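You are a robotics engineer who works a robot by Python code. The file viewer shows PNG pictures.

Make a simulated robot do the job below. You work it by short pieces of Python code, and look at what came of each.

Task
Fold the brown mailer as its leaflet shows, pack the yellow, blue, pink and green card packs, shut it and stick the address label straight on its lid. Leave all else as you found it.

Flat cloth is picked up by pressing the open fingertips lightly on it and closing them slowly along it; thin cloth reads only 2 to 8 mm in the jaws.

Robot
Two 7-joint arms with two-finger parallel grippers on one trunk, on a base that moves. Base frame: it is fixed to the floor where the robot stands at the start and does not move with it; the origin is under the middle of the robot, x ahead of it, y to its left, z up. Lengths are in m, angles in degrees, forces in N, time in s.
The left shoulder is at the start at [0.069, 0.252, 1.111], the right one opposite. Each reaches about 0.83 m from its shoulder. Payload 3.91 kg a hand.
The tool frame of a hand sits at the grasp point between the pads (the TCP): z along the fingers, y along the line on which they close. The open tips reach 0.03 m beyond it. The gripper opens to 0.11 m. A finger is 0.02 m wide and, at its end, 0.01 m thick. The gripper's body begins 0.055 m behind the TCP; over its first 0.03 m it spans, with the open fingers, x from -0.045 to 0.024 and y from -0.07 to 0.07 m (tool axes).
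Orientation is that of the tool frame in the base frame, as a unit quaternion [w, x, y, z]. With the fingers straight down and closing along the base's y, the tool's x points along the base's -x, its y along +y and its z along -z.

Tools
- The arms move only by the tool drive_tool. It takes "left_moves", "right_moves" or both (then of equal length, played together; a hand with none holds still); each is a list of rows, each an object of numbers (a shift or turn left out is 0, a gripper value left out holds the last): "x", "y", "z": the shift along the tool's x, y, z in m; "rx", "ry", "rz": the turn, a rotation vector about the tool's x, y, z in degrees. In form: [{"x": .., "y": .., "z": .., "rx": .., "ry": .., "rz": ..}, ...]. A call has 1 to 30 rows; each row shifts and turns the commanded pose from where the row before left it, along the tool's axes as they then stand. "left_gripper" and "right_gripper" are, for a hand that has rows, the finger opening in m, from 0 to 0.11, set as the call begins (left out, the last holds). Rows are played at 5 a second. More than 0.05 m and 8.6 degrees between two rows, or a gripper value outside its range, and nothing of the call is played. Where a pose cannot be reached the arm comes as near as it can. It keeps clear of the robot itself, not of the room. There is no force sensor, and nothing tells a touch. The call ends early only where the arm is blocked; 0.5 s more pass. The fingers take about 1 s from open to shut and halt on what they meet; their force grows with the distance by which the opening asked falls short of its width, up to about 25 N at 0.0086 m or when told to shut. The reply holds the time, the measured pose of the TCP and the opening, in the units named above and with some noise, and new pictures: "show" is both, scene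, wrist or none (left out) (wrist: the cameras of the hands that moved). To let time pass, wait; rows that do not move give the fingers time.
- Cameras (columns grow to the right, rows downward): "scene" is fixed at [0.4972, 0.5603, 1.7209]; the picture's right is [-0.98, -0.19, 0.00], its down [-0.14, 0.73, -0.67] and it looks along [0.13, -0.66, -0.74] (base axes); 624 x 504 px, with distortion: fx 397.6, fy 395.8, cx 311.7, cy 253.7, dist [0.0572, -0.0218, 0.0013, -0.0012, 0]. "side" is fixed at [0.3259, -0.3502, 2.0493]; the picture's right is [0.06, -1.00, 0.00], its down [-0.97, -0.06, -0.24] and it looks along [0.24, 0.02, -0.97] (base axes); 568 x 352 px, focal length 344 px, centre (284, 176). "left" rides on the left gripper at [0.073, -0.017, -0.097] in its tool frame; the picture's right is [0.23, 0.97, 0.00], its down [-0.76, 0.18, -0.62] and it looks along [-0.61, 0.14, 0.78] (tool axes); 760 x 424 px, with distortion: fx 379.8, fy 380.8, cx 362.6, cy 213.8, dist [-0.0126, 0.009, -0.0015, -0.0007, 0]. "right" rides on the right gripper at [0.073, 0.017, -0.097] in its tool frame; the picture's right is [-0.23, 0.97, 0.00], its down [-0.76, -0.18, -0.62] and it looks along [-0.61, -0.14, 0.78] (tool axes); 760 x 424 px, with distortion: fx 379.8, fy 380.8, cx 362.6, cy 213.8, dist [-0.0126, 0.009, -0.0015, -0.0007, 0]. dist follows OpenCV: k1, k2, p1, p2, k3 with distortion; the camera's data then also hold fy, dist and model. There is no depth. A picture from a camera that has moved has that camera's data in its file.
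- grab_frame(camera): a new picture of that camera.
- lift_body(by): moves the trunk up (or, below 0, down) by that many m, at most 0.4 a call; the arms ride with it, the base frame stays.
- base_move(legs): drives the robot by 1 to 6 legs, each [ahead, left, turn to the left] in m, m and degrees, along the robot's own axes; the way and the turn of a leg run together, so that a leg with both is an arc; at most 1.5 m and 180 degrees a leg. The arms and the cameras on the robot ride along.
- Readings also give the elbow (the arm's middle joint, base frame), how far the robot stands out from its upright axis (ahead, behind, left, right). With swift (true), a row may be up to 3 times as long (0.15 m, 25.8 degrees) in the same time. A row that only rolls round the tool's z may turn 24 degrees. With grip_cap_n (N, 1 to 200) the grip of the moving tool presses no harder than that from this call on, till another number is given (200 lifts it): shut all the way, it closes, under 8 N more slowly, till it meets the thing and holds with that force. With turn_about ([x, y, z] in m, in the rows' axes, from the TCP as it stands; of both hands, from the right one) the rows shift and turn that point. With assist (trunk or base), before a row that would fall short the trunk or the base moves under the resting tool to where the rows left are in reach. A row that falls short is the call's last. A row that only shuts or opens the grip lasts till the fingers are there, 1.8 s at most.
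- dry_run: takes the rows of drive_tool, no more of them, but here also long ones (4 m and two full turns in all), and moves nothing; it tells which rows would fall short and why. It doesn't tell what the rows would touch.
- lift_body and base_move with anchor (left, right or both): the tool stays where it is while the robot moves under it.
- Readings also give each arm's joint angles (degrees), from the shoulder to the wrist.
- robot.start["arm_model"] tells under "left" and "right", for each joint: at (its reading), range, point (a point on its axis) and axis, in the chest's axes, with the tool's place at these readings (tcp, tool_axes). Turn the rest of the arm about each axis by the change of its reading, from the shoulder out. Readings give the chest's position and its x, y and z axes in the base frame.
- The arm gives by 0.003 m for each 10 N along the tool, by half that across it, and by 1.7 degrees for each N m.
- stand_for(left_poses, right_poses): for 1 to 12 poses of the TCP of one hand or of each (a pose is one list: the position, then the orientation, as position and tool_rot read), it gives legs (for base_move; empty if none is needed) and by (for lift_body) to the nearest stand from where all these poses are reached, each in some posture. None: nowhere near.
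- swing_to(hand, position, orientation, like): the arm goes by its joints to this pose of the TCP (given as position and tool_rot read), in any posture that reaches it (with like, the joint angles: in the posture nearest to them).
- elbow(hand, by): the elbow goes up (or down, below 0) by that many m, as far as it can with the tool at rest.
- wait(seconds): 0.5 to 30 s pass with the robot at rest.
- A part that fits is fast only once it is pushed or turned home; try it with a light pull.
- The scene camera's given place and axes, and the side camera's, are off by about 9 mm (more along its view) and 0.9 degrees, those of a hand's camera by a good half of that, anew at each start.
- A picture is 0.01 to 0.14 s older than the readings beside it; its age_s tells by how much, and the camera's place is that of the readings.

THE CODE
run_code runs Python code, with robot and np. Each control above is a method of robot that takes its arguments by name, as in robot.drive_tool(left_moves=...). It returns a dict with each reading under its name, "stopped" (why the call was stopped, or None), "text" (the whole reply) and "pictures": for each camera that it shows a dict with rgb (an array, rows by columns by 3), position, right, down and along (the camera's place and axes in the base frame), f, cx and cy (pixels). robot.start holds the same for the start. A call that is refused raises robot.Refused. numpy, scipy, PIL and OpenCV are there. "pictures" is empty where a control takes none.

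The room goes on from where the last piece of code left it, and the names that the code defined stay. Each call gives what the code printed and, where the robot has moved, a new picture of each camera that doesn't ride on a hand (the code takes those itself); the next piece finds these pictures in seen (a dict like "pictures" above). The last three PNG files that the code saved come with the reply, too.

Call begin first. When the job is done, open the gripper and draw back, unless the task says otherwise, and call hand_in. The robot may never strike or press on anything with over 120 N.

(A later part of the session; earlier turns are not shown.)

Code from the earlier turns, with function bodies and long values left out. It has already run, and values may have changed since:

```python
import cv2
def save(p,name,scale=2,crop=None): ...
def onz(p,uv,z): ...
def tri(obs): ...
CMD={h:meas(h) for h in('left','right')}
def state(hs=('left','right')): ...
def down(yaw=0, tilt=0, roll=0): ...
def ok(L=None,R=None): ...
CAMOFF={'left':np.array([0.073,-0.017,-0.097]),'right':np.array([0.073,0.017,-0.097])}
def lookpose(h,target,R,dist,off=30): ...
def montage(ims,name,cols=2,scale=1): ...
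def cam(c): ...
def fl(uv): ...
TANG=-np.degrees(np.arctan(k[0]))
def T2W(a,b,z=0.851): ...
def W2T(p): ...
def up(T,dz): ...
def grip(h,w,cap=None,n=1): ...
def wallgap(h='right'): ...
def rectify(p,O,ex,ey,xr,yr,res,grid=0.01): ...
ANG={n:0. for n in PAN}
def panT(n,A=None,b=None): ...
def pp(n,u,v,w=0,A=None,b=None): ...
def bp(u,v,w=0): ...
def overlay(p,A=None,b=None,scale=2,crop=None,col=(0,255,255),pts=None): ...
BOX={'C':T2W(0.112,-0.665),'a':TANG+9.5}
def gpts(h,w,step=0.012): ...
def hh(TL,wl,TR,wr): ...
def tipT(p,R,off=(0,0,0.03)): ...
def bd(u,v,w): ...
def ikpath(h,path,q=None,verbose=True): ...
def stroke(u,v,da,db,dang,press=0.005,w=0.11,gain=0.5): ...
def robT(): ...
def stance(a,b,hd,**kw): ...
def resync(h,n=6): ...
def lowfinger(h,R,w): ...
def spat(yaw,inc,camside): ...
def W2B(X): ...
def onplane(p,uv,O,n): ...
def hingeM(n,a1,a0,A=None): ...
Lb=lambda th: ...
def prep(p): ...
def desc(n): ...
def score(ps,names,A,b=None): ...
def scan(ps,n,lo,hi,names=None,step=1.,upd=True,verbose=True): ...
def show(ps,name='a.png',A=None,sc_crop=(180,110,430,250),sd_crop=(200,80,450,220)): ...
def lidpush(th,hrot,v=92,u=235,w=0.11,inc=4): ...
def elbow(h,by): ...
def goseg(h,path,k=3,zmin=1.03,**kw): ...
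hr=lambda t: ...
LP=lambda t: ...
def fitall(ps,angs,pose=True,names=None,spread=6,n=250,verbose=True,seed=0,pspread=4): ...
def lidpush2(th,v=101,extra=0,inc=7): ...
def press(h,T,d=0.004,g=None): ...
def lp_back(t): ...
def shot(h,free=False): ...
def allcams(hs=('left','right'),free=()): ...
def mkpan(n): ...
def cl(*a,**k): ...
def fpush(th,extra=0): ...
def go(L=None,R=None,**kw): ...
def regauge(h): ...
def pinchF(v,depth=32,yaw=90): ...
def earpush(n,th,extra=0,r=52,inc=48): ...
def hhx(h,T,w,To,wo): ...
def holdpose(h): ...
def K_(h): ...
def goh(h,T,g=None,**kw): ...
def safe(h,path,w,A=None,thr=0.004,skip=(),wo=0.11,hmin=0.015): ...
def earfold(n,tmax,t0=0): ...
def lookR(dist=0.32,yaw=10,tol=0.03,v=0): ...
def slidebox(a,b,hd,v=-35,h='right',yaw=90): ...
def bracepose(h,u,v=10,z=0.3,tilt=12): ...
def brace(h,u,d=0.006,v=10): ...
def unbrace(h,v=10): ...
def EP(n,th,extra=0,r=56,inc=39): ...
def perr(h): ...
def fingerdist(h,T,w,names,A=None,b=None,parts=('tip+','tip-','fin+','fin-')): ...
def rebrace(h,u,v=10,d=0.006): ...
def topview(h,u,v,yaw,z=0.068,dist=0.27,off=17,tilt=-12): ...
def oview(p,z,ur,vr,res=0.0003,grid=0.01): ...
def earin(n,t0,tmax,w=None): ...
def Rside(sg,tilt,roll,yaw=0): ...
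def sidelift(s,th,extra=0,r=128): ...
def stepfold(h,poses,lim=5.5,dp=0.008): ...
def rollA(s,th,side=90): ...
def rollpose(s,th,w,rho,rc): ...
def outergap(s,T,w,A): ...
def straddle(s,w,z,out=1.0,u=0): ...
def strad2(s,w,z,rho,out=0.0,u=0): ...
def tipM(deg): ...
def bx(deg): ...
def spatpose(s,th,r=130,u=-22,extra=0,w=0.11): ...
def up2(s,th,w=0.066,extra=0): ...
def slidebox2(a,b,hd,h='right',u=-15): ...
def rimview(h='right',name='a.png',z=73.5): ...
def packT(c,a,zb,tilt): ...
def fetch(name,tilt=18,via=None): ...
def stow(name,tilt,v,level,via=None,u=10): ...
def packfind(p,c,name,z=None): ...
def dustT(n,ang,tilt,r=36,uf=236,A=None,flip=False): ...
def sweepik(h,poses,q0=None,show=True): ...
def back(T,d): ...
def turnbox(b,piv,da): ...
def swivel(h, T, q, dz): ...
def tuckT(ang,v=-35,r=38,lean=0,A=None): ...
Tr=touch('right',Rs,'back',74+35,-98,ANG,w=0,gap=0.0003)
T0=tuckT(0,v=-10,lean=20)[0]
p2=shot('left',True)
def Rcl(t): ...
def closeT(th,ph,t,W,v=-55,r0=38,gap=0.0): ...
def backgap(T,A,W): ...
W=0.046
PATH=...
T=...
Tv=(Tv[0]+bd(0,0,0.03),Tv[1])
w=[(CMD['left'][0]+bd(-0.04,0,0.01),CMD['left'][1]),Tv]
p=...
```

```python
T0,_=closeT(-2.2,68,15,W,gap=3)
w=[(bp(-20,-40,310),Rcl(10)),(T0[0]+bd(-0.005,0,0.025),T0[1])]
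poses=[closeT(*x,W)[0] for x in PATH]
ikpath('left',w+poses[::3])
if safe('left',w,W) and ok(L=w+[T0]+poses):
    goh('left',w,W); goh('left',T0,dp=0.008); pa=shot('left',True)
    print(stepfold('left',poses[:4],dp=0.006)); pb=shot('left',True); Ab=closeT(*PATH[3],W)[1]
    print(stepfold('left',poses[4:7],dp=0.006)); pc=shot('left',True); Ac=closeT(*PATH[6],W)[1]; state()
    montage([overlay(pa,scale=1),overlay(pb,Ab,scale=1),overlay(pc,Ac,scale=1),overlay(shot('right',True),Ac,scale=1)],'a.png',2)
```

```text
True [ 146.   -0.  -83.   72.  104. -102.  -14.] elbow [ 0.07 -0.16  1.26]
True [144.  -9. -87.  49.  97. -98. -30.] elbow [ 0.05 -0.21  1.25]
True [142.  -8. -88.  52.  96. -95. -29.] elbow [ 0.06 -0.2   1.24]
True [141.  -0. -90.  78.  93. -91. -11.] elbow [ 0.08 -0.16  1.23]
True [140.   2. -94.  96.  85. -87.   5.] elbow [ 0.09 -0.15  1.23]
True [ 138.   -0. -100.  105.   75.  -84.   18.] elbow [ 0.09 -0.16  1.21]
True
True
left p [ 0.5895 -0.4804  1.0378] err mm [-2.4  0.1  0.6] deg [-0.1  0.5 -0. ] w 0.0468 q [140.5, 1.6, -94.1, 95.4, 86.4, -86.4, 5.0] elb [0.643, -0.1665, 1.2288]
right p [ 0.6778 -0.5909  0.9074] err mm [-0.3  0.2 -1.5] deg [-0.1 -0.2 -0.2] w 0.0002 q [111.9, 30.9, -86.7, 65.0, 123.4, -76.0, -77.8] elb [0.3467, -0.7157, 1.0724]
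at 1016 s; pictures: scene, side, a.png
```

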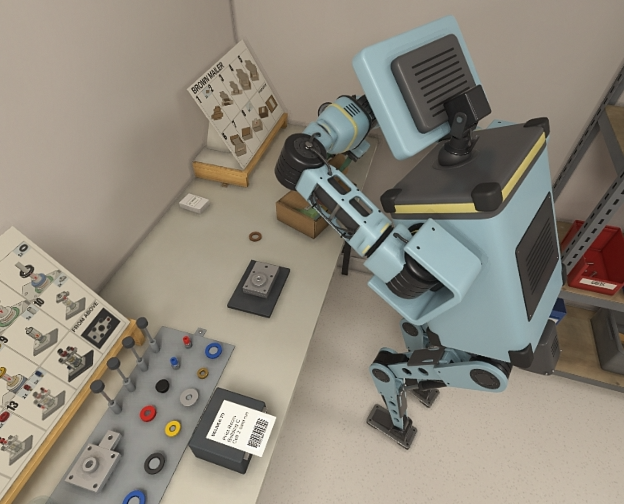

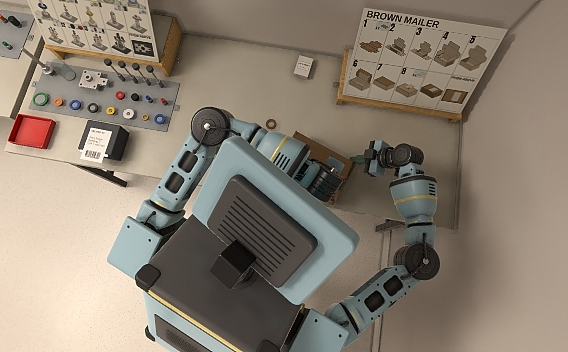

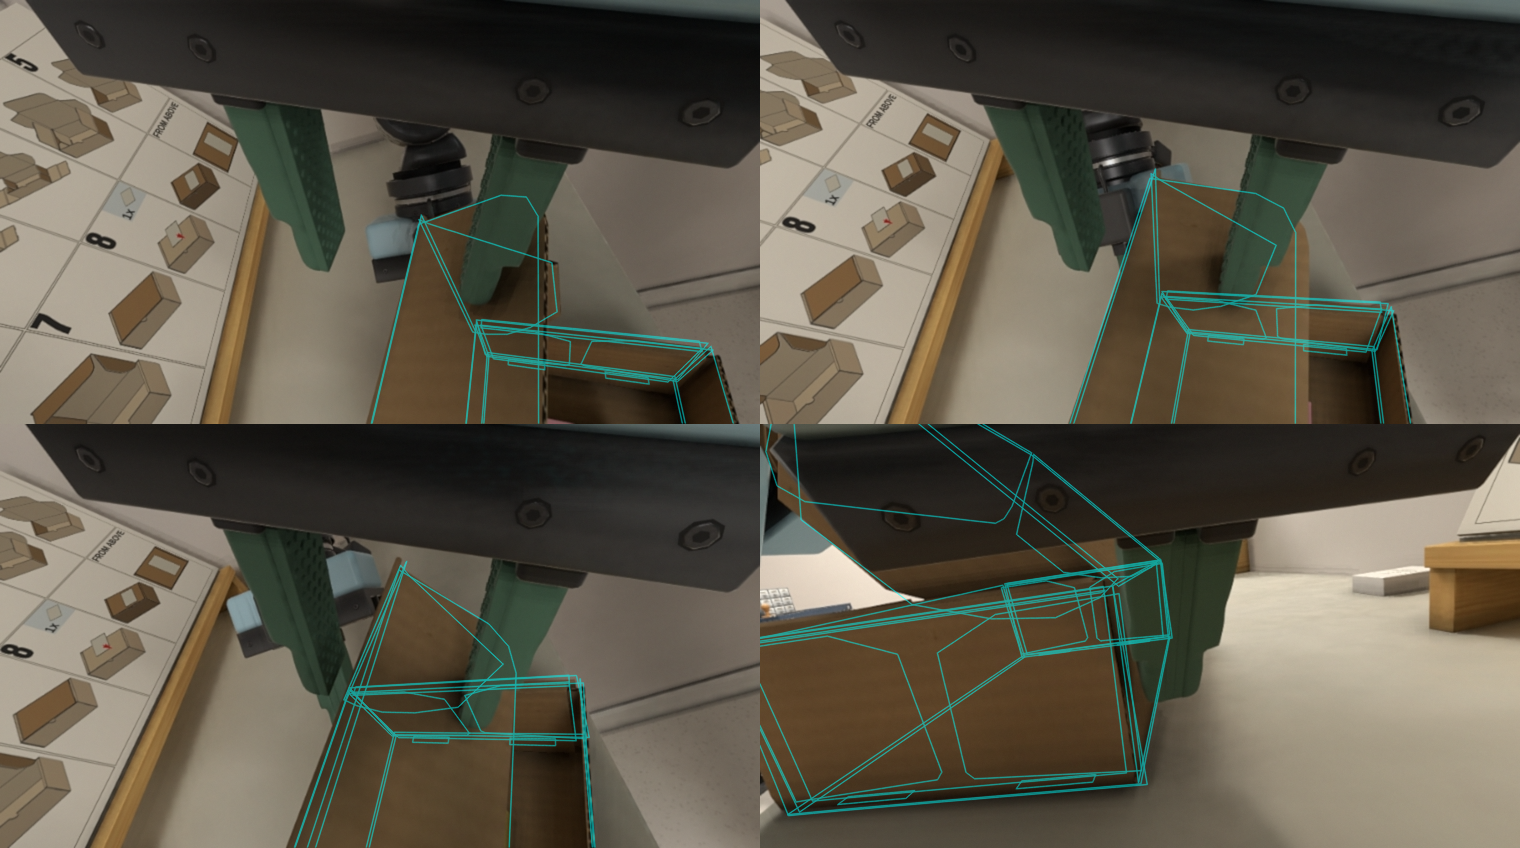

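```python
print(stepfold('left',poses[7:9],dp=0.005)); pc=shot('left',True); Ac=closeT(*PATH[8],W)[1]; state()
save(overlay(pc,Ac,scale=2,crop=(100,0,560,330)),'a.png',1)
montage([pc['rgb'][::-1,::-1],overlay(cam('scene'),Ac,scale=5,crop=(240,150,390,235))],'b.png',2)
```

```text
True
left p [ 0.5709 -0.471   1.0019] err mm [-3.   0.7  2.1] deg [ 0.1  0.5 -0.1] w 0.0459 q [139.3, 0.7, -98.4, 103.4, 79.0, -84.2, 14.9] elb [0.6424, -0.169, 1.2188]
right p [ 0.6777 -0.591   0.907 ] err mm [-0.4  0.1 -1.9] deg [-0.1 -0.1 -0.2] w 0.0002 q [111.6, 30.8, -86.8, 64.8, 123.4, -75.9, -78.0] elb [0.3448, -0.7164, 1.0738]
at 1018 s; pictures: scene, side, a.png, b.png
```

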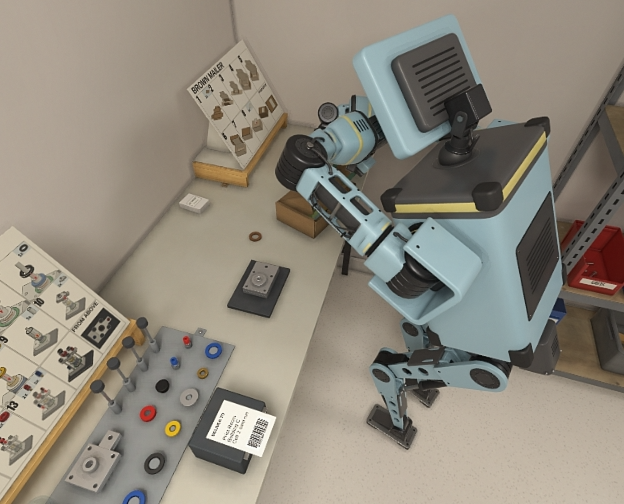

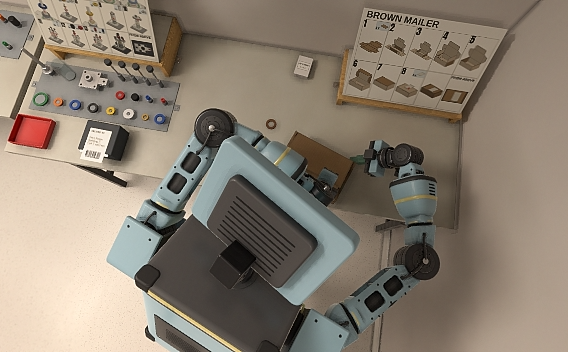

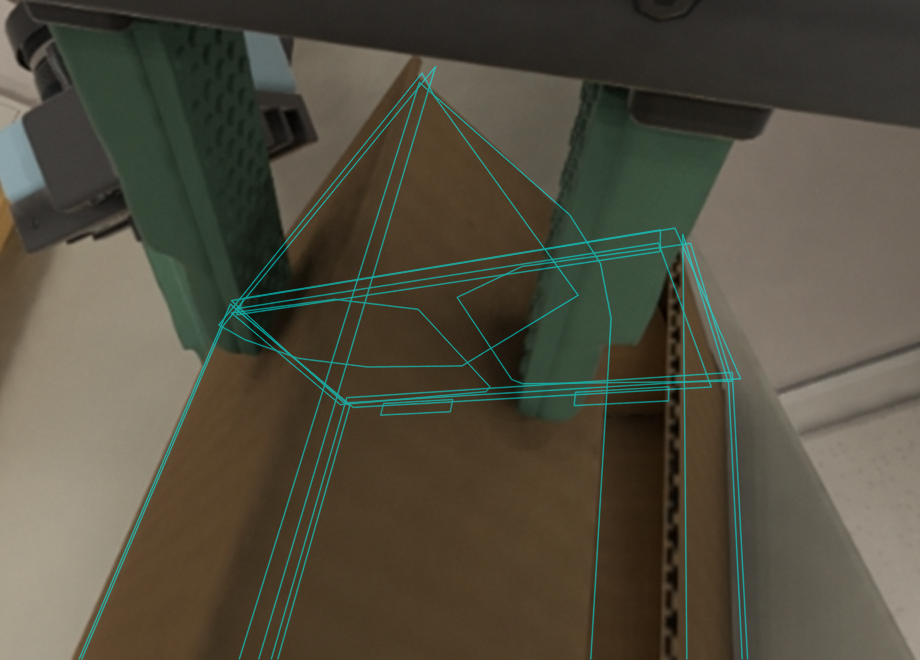

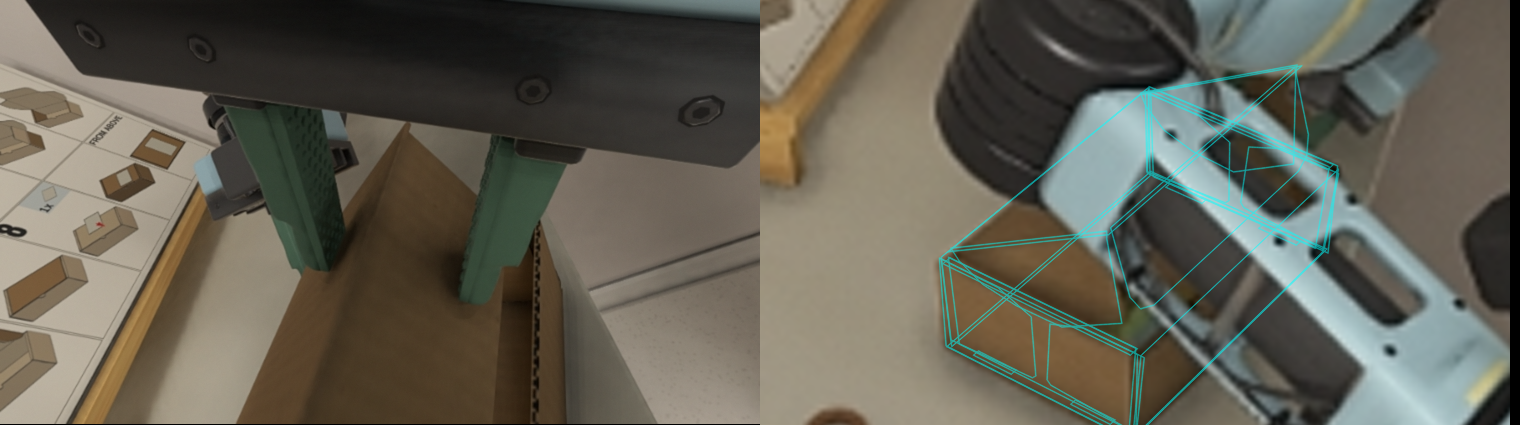

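```python
print(stepfold('left',poses[9:],dp=0.004)); pc=shot('left',True); Ac=closeT(*PATH[10],W)[1]; state()
save(overlay(pc,Ac,scale=2,crop=(100,0,560,330)),'a.png',1)
montage([pc['rgb'][::-1,::-1],overlay(cam('scene'),Ac,scale=5,crop=(240,150,390,235))],'b.png',2)
def topT(th,t,uf=255.4,v=-55,dw=-1.0):
    A=dict(ANG,lid=th); R=Rcl(t); c=bd(np.cos(np.radians(t)),0,np.sin(np.radians(t)))
    return tipT(pp('lid',uf,v,dw,A)-c*W/2,R)
P2=[(73.5,25),(74.5,15),(76,5),(78,-5),(82,-12),(86,-16),(90,-18),(93,-18)]
for th,t in P2:
    T=topT(th,t); A=dict(ANG,lid=th,tuck=92); print(th,t,[c for c in cl('left',T,W,A,thr=0.008)],hh(T,W,Tr,0)[0])
ikpath('left',[topT(*x) for x in P2[1::2]]);
```

```text
True
left p [ 0.5644 -0.4689  0.9745] err mm [-3.7 -0.   1.1] deg [-0.   0.1 -0.1] w 0.0463 q [137.8, -0.7, -101.5, 106.5, 73.3, -83.9, 20.4] elb [0.6433, -0.176, 1.2111]
right p [ 0.678  -0.591   0.9073] err mm [-0.1  0.1 -1.6] deg [-0.1 -0.2 -0.2] w 0.0002 q [111.6, 30.8, -86.8, 64.8, 123.4, -75.9, -78.0] elb [0.3477, -0.7185, 1.0752]
73.5 25 [('tip+', 'lid', 1.7), ('tip-', 'tuck', 0.5)] 0.083
74.5 15 [('tip+', 'lid', 1.6), ('tip-', 'tuck', 4.4)] 0.08
76 5 [('tip+', 'lid', 1.4)] 0.07
78 -5 [('tip+', 'lid', 1.2)] 0.06
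82 -12 [('tip+', 'lid', 0.8)] 0.049
86 -16 [('tip+', 'lid', -0.1)] 0.04
90 -18 [('tip+', 'lid', -0.5)] 0.034
93 -18 [('tip+', 'lid', -0.8)] 0.032
True [134.   2. -96.  96.  90. -84.   5.] elbow [ 0.1  -0.16  1.2 ]
True [129.   0. -92.  80. 105. -90.  -9.] elbow [ 0.1  -0.17  1.17]
True [125.  -2. -91.  70. 112. -95. -16.] elbow [ 0.1  -0.18  1.15]
True [124.  -2. -92.  69. 112. -95. -17.] elbow [ 0.1  -0.18  1.14]
at 1020 s; pictures: scene, side, a.png, b.png
```

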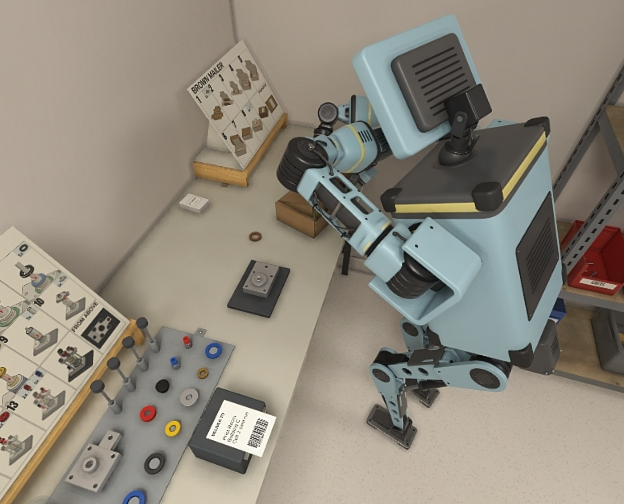

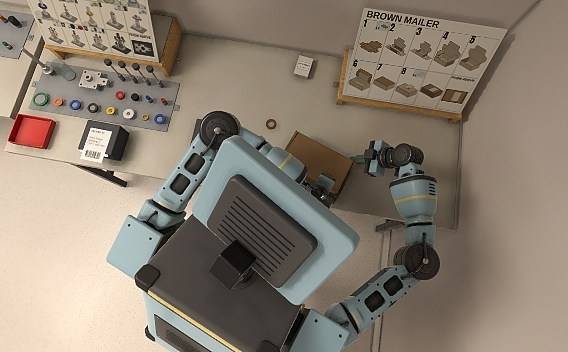

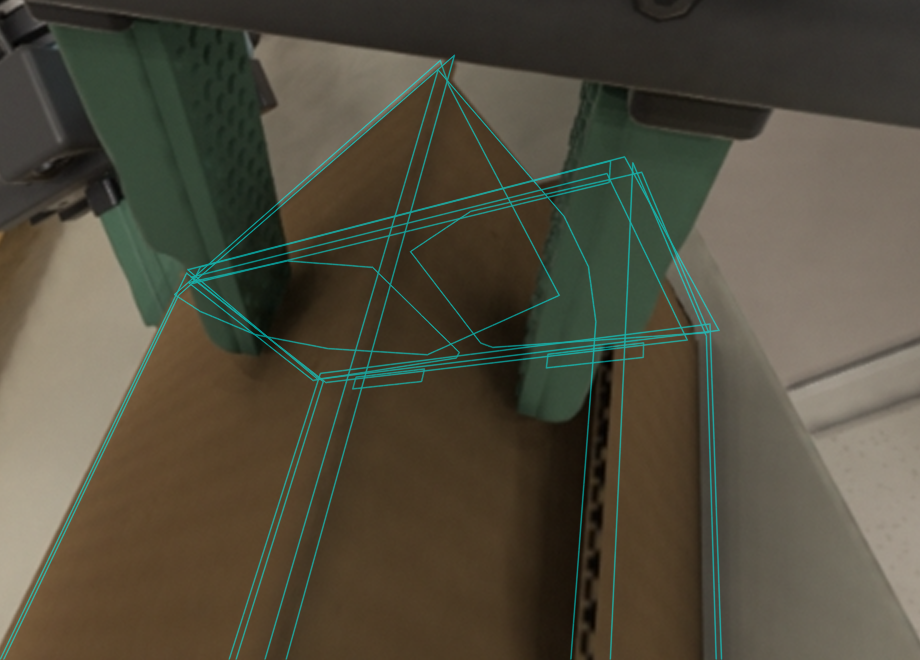

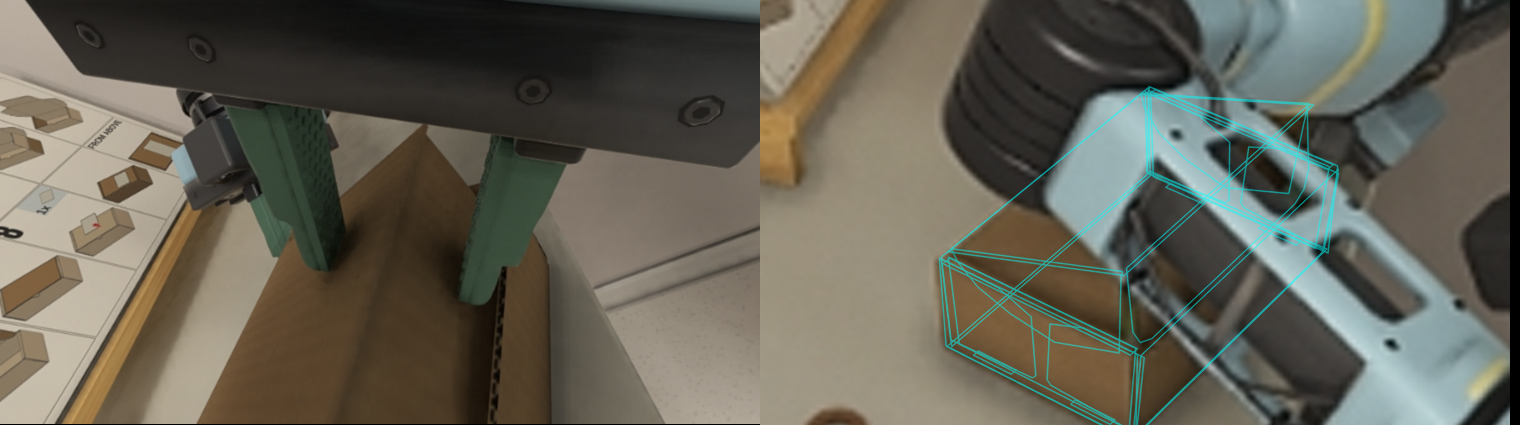

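```python
ps=[topT(*x) for x in P2]
if ok(L=ps):
    print(stepfold('left',ps[:4],dp=0.008)); pa=shot('left',True)
    print(stepfold('left',ps[4:],dp=0.005)); pb=shot('left',True); state()
    montage([overlay(pa,dict(ANG,lid=78,tuck=93),scale=1),overlay(pb,dict(ANG,lid=93,tuck=88),scale=1),pb['rgb'][::-1,::-1],overlay(cam('scene'),dict(ANG,lid=93,tuck=88),scale=5,crop=(240,150,390,235))],'a.png',2)
```

```text
True
True
left p [ 0.5804 -0.4771  0.9603] err mm [-3.  -0.7  0.7] deg [-0.1 -0.  -0.1] w 0.0453 q [122.7, -2.7, -90.6, 68.4, 111.1, -96.1, -16.9] elb [0.6461, -0.191, 1.1345]
right p [ 0.6781 -0.591   0.9072] err mm [-0.   0.1 -1.7] deg [-0.1 -0.2 -0.2] w 0.0002 q [111.3, 30.7, -87.3, 64.4, 123.7, -75.6, -78.5] elb [0.3483, -0.717, 1.075]
at 1027 s; pictures: scene, side, a.png
```

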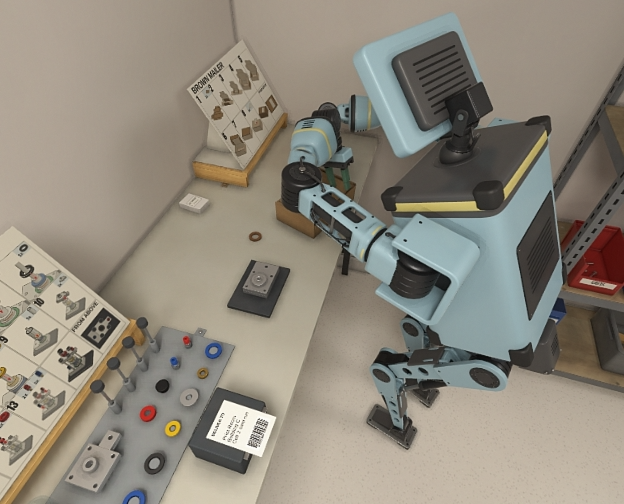

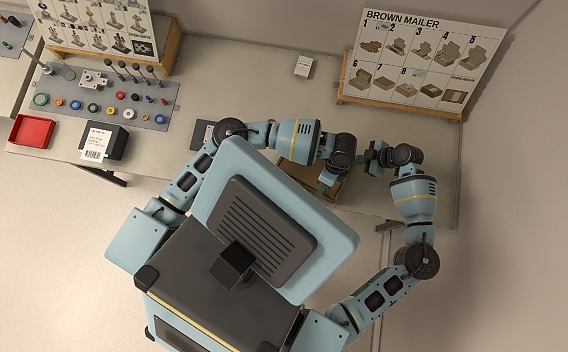

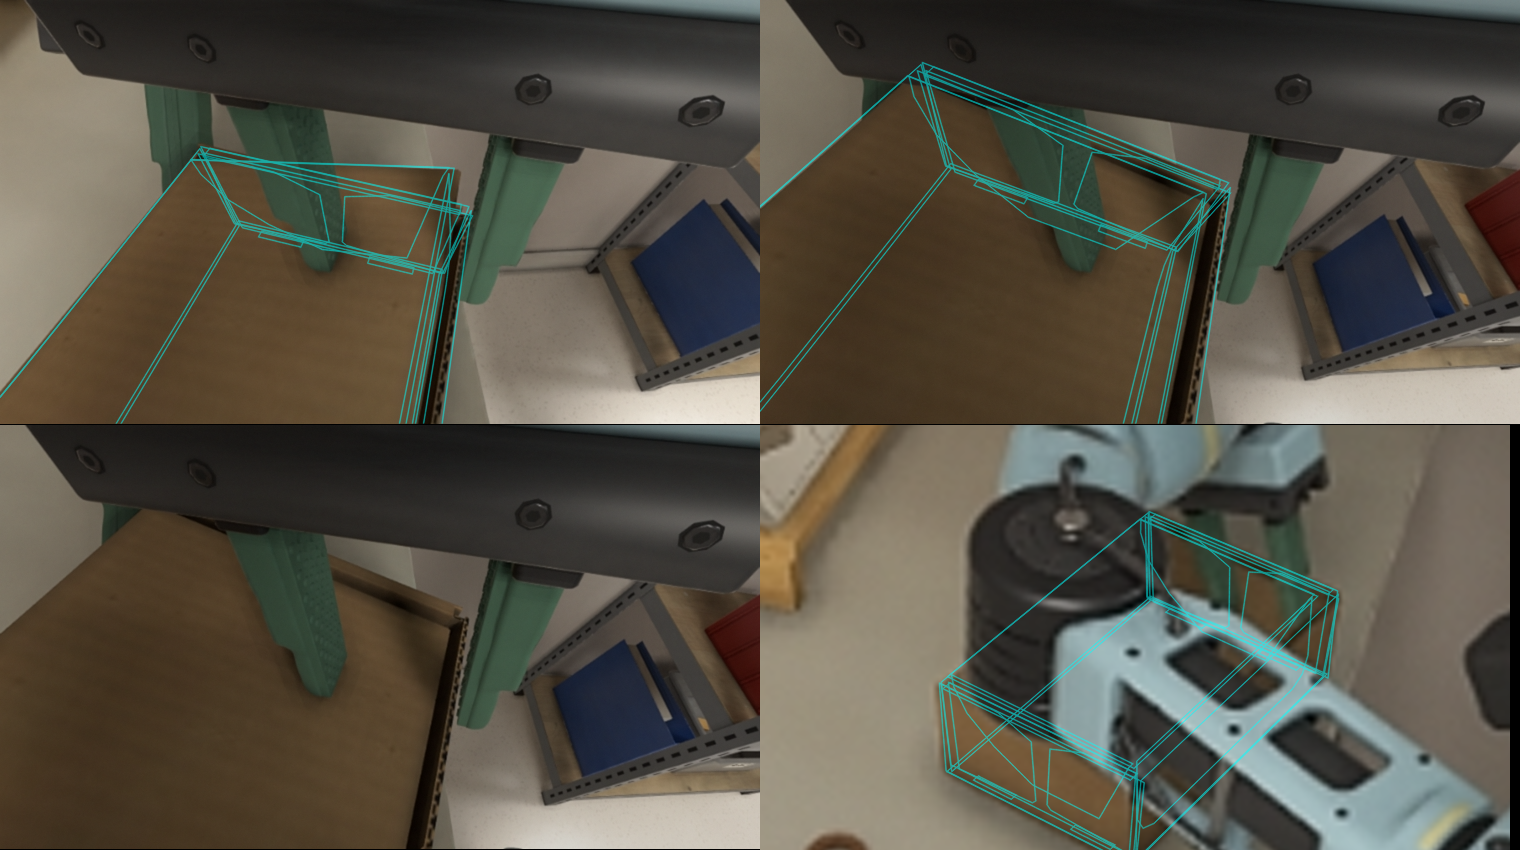

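```python
T=CMD['left']; goh('left',up(T,0.01),dp=0.003); goh('left',up(T,0.04),dp=0.01)
pa=shot('left',True)
ANG.update(lid=92.5,tuck=88)
goh('right',[(Tr[0]+bd(0.012,0,0),Tr[1]),(Tr[0]+bd(0.012,-0.05,0.04),Tr[1])],dp=0.015)
w=[(bp(-20,60,220),down(BOX['a']-50,5)),(T2W(0.13,-0.15,1.06),down(-25,10))]
if safe('left',w,W): goh('left',w)
Tv=lookpose('right',bp(-30,-117,60),down(BOX['a']+90,52),0.2,off=42)
print(W2B(Tv[0]))
if safe('right',[Tv],0.11): goh('right',Tv,0.11)
pr=shot('right',True)
montage([pa['rgb'][::-1,::-1],pr['rgb'][::-1,::-1],overlay(cam('side'),scale=4,crop=(240,110,420,216)),overlay(cam('scene'),scale=5,crop=(240,160,390,245))],'a.png',2)
```

```text
[ -32.9007 -194.1423   43.9236]
at 1036 s; pictures: scene, side, a.png
```

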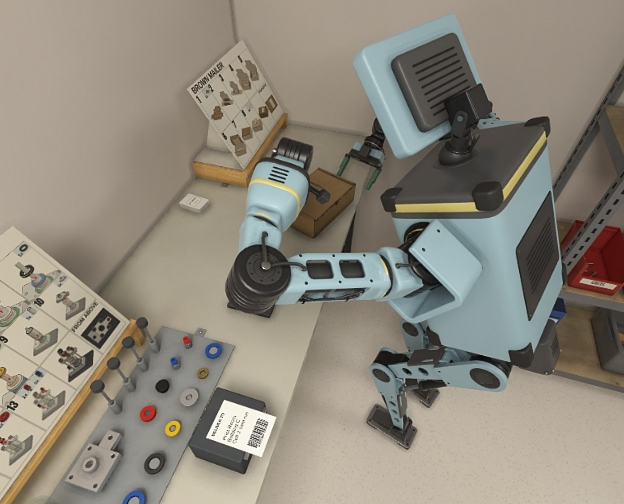

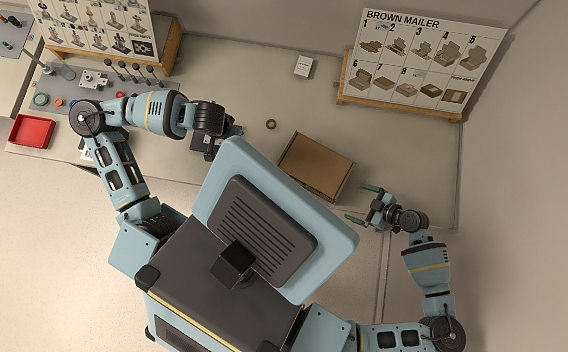

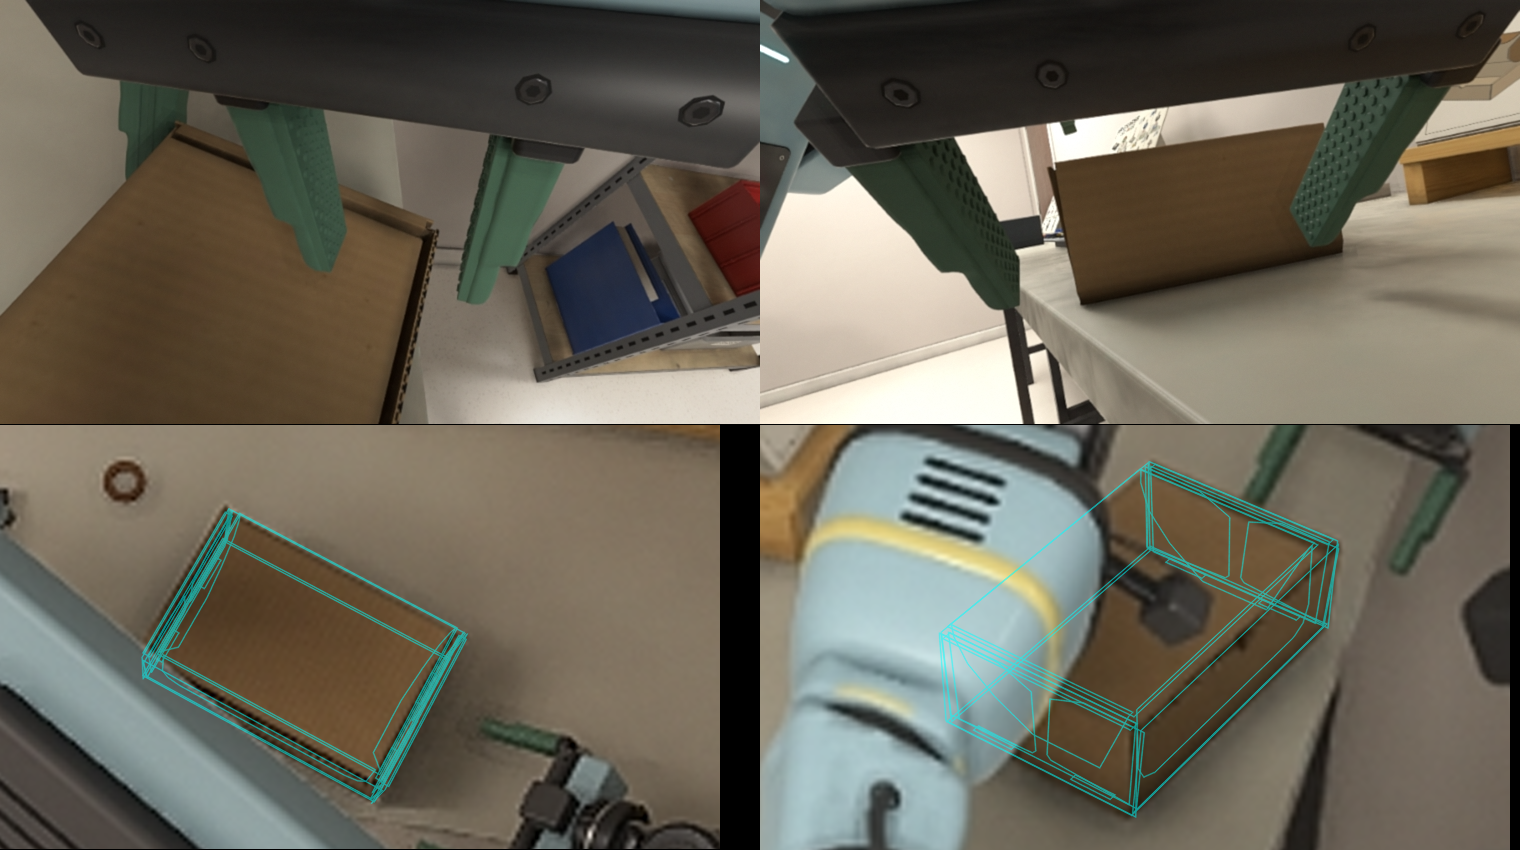

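```python
LC=T2W(0.07,0.32,0.935)
Tv=lookpose('left',LC,down(TANG,0),0.22,off=28); print(W2T(Tv[0]))
w=[(T2W(0.13,0.05,1.08),down(-15,5)),Tv]
ikpath('left',w)
if safe('left',w,0.11): goh('left',w,0.11)
pl1=shot('left',True)
Tq=lookpose('right',T2W(0.45,-0.76,0.96),down(TANG-5,38),0.24,off=28); print(W2T(Tq[0]))
w=[up(CMD['right'],0.1),Tq]
ikpath('right',w)
if safe('right',w,0.11): goh('right',w,0.11)
print(wallgap()); pq=shot('right',True)
save(pl1['rgb'][::-1,::-1].copy(),'a.png',1.8); save(pq['rgb'][::-1,::-1].copy(),'b.png',2)
```

```text
[0.0402 0.3151 1.0313]
True [ 153.   89.  -93.  123.  105. -112.   49.] elbow [-0.05  0.27  1.13]
True [ 129.  123.  -74.  106.   91. -115.    4.] elbow [-0.24  0.3   1.09]
[ 0.3501 -0.7443  1.0256]
True [112.  65. -80. 107. 131. -62. -60.] elbow [-0.32 -0.83  1.1 ]
False [124.   3. -95.   5. 105. -58. -16.] elbow [-0.06 -0.6   1.14]
right hand would fall short: row 7 (row 7: the arm is stretched; short by 0.01 m and 2.0 degrees; no clear posture reaches the last pose from here; it does with the base 0.1 m ahead and 0.0 to the left; it does with the tool turned by [-6.0, -29.0, 0.0] degrees about the base axes; with assist the robot looks for a place from which the rows are in reach)
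0.123
at 1040 s; pictures: scene, side, a.png, b.png
```

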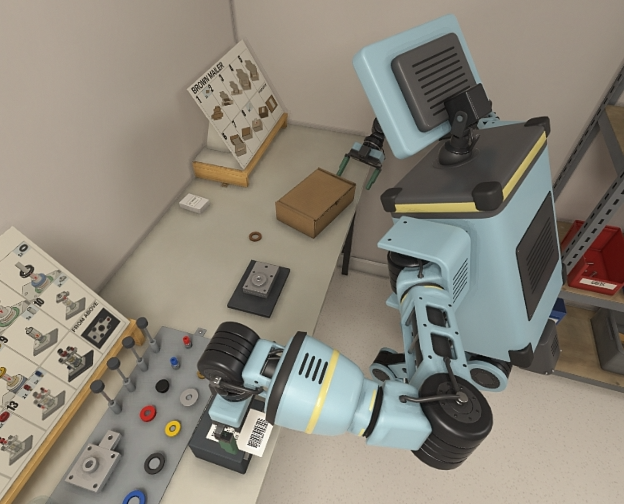

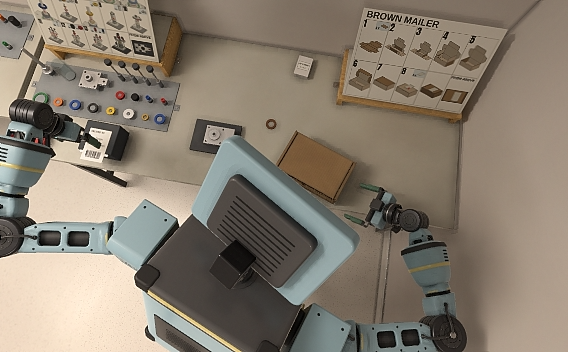

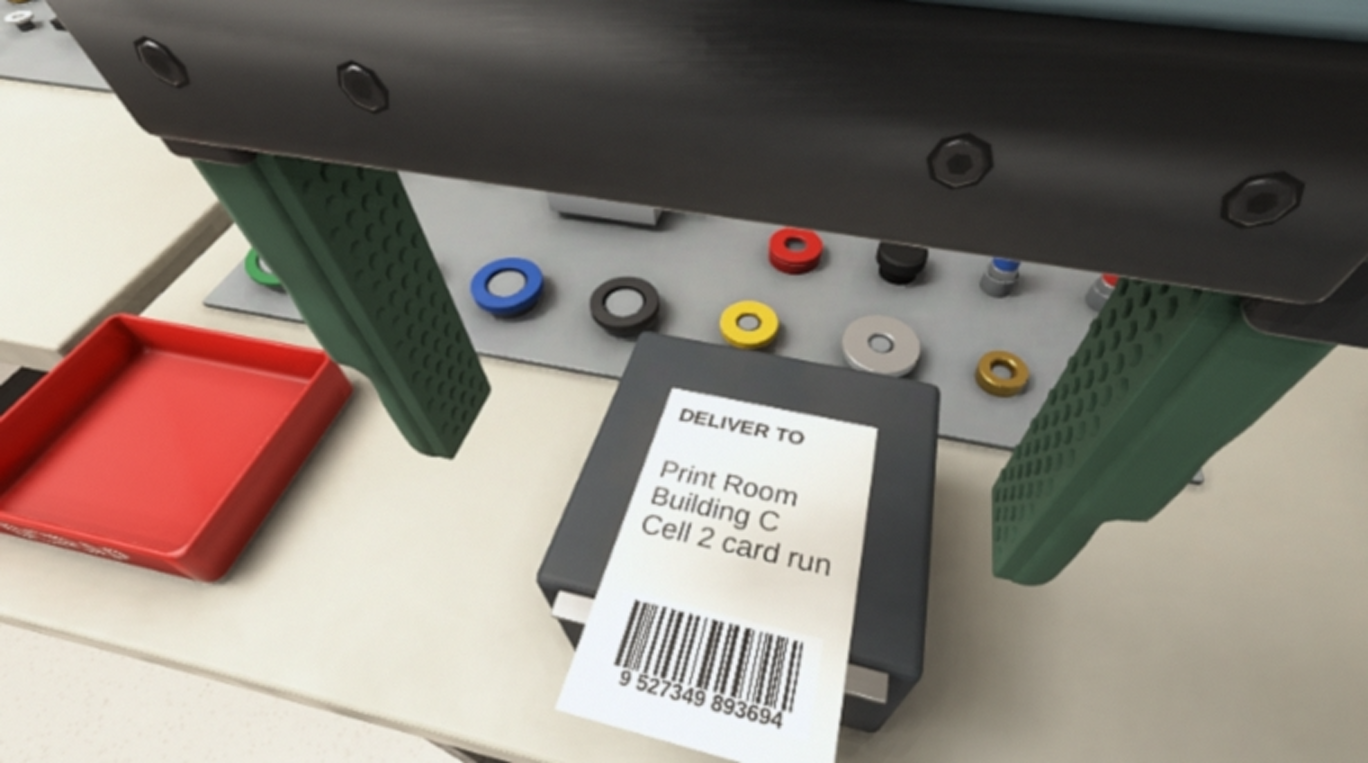

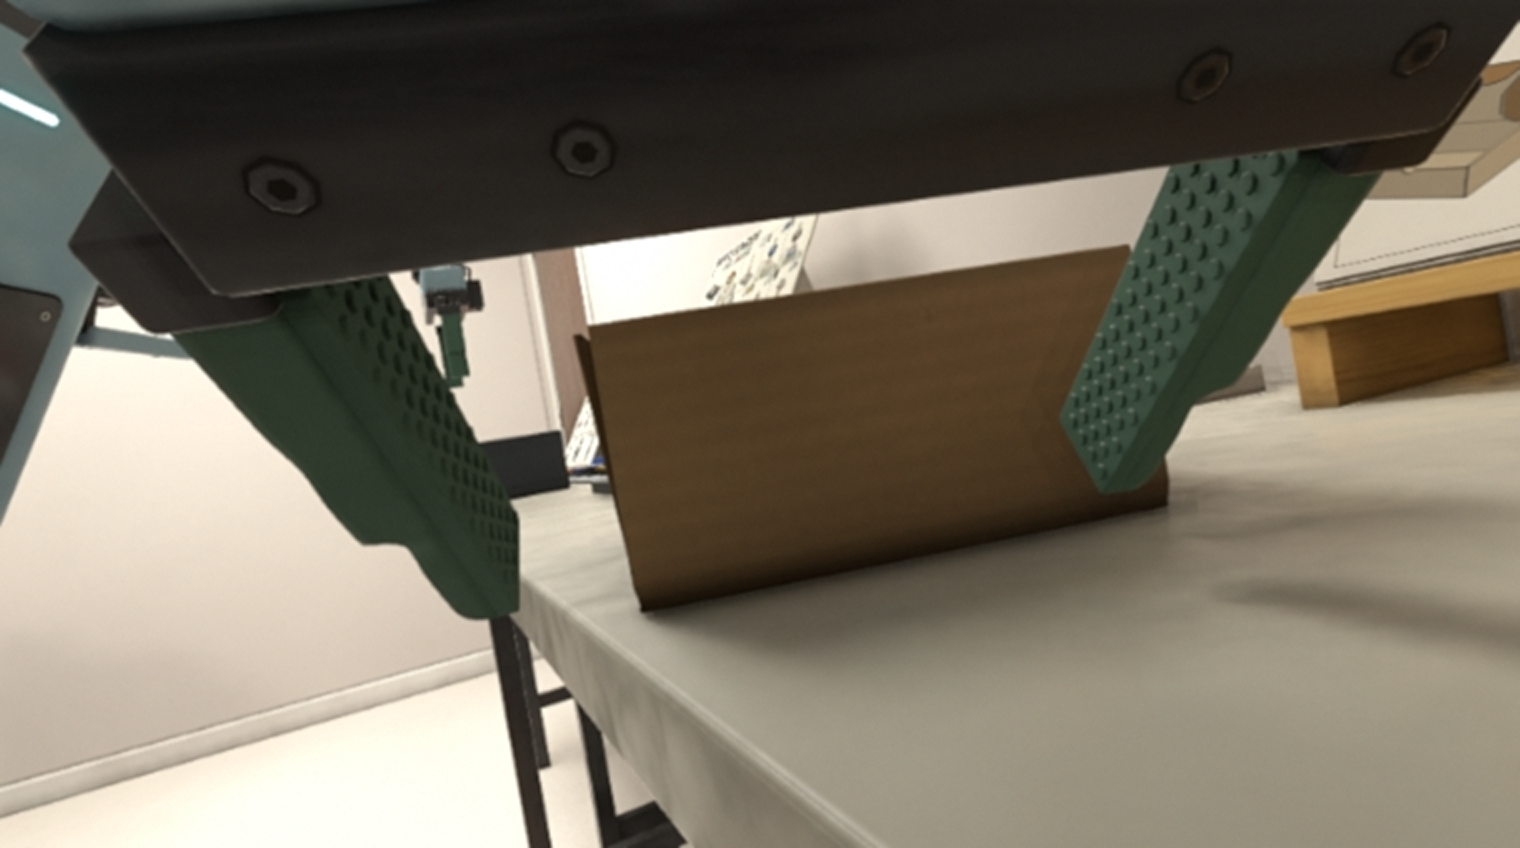

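```python
Tq=lookpose('right',T2W(0.45,-0.78,0.96),down(TANG-8,38),0.30,off=28)
w=[up(CMD['right'],0.1),Tq]
if safe('right',w,0.11): goh('right',w,0.11)
print(wallgap()); pq=shot('right',True)
Tv2=lookpose('left',T2W(0.05,0.32,0.935),down(TANG+35,25),0.21,off=32); print(W2T(Tv2[0]))
ikpath('left',[Tv2])
if safe('left',[Tv2],0.11): goh('left',Tv2,0.11)
pl2=shot('left',True)
save(pl2['rgb'][::-1,::-1].copy(),'a.png',1.8); save(pq['rgb'][::-1,::-1].copy(),'b.png',2)
```

```text
0.233
[-0.0035  0.2778  0.9917]
False [117. 147. -78. 137.  81. -79.  46.] elbow [-0.37  0.26  1.12]
at 1045 s; pictures: scene, side, a.png, b.png
```

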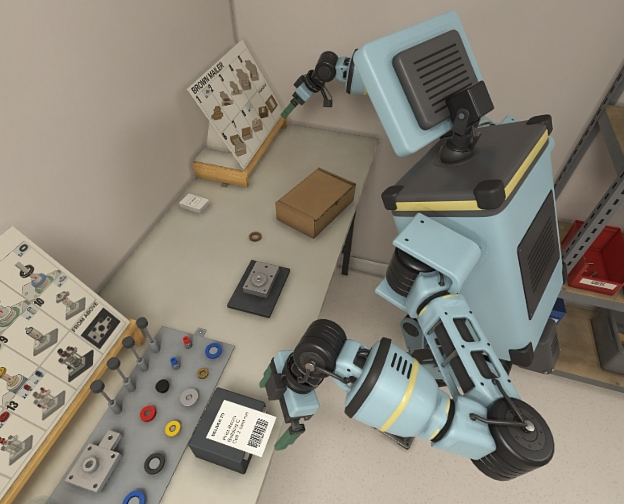

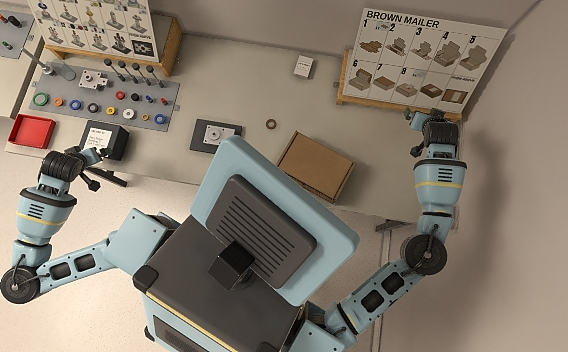

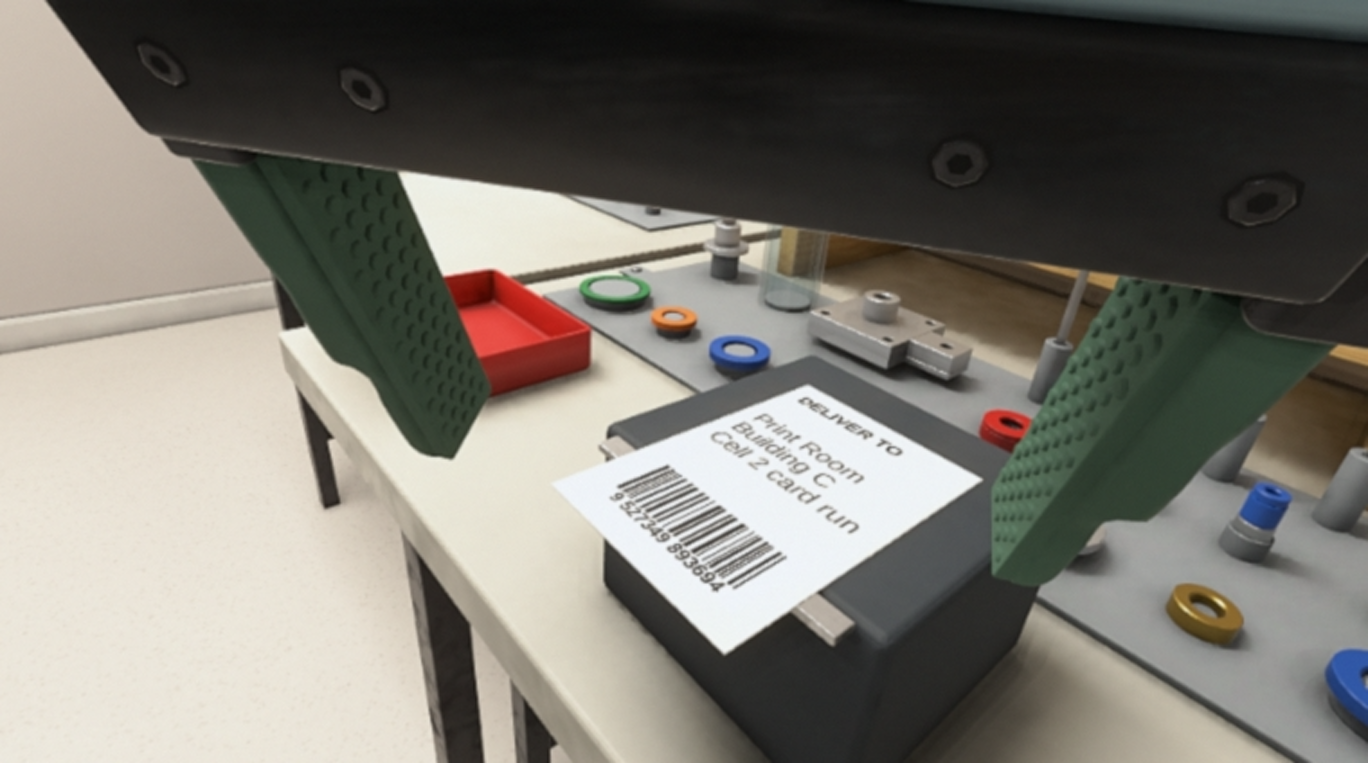

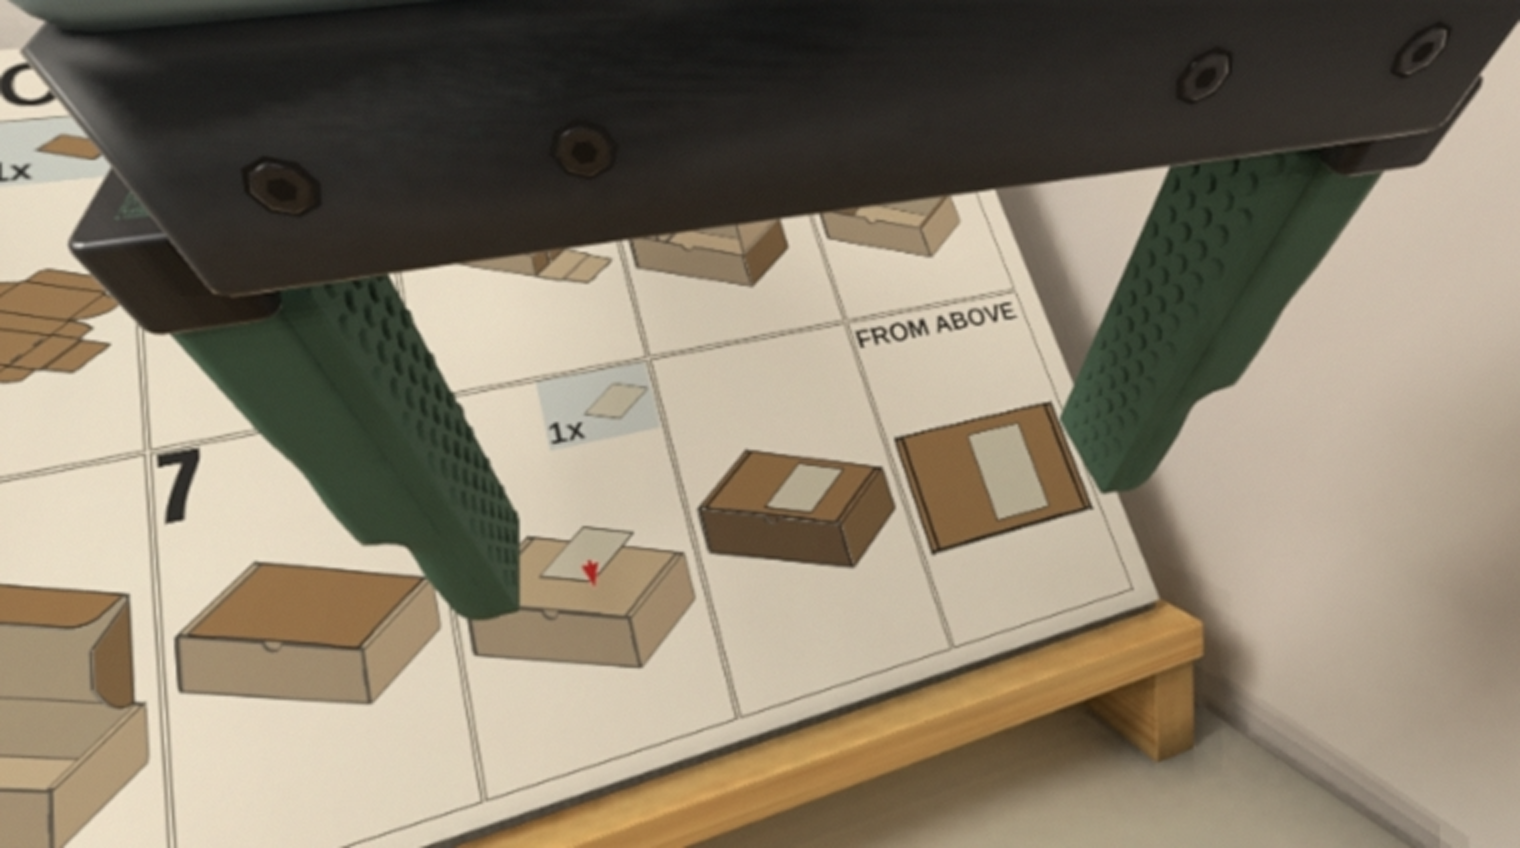

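```python
H=cv2.getPerspectiveTransform(np.float32([(895,437),(1050,403),(1092,508),(933,553)]),np.float32([(75.5,117.5),(75.5,-117.5),(-75.5,-117.5),(-75.5,117.5)]))
q=cv2.perspectiveTransform(np.float32([[(968,433),(1017,423),(1049,505),(1000,520)]]),H)[0]; print(q,q.mean(0))
def c18(uv): return fl((np.array(uv)+0.5)/1.8-0.5)
LP={}
for n,a,b in(('FL',(672,388),(807,385)),('FR',(877,428),(981,480)),('NL',(556,710),(553,485)),('barR1',(888,673),(855,623)),('barR2',(886,698),(835,640))):
    X,e=tri([(pl1,c18(a)),(pl2,c18(b))]); LP[n]=X; print(n,np.round(W2T(X),4),e)
LP['NR']=onz(pl2,c18((725,654)),LP['NL'][2]); print('NR',np.round(W2T(LP['NR']),4))
for a,b in(('FL','FR'),('NL','NR'),('NL','FL'),('NR','FR')):
    d=LP[b]-LP[a]; print(a,b,round(np.linalg.norm(d)*1000,1),round(np.degrees(np.arctan2(d[1],d[0])),1))
sc=cam('scene'); save(overlay(sc,scale=6,crop=(180,380,300,480),pts=list(LP.values())),'a.png',1)
```

```text
[[ 59.7102  17.5734]
 [ 58.2974 -57.0778]
 [-57.042  -57.9917]
 [-58.8773  16.6146]] [  0.522  -20.2204]
FL [0.1193 0.35   0.9234] [2.8, 2.6]
FR [0.1183 0.2734 0.9221] [2.6, 2.9]
NL [0.0047 0.3526 0.9232] [4.1, 3.5]
barR1 [0.0351 0.2635 0.9209] [3.6, 4.2]
barR2 [0.0283 0.2637 0.9197] [2.9, 3.4]
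NR [0.0038 0.2748 0.9232]
FL FR 76.7 -97.5
NL NR 77.8 -97.5
NL FL 114.6 -8.1
NR FR 114.5 -7.5
at 1045 s; pictures: a.png
```

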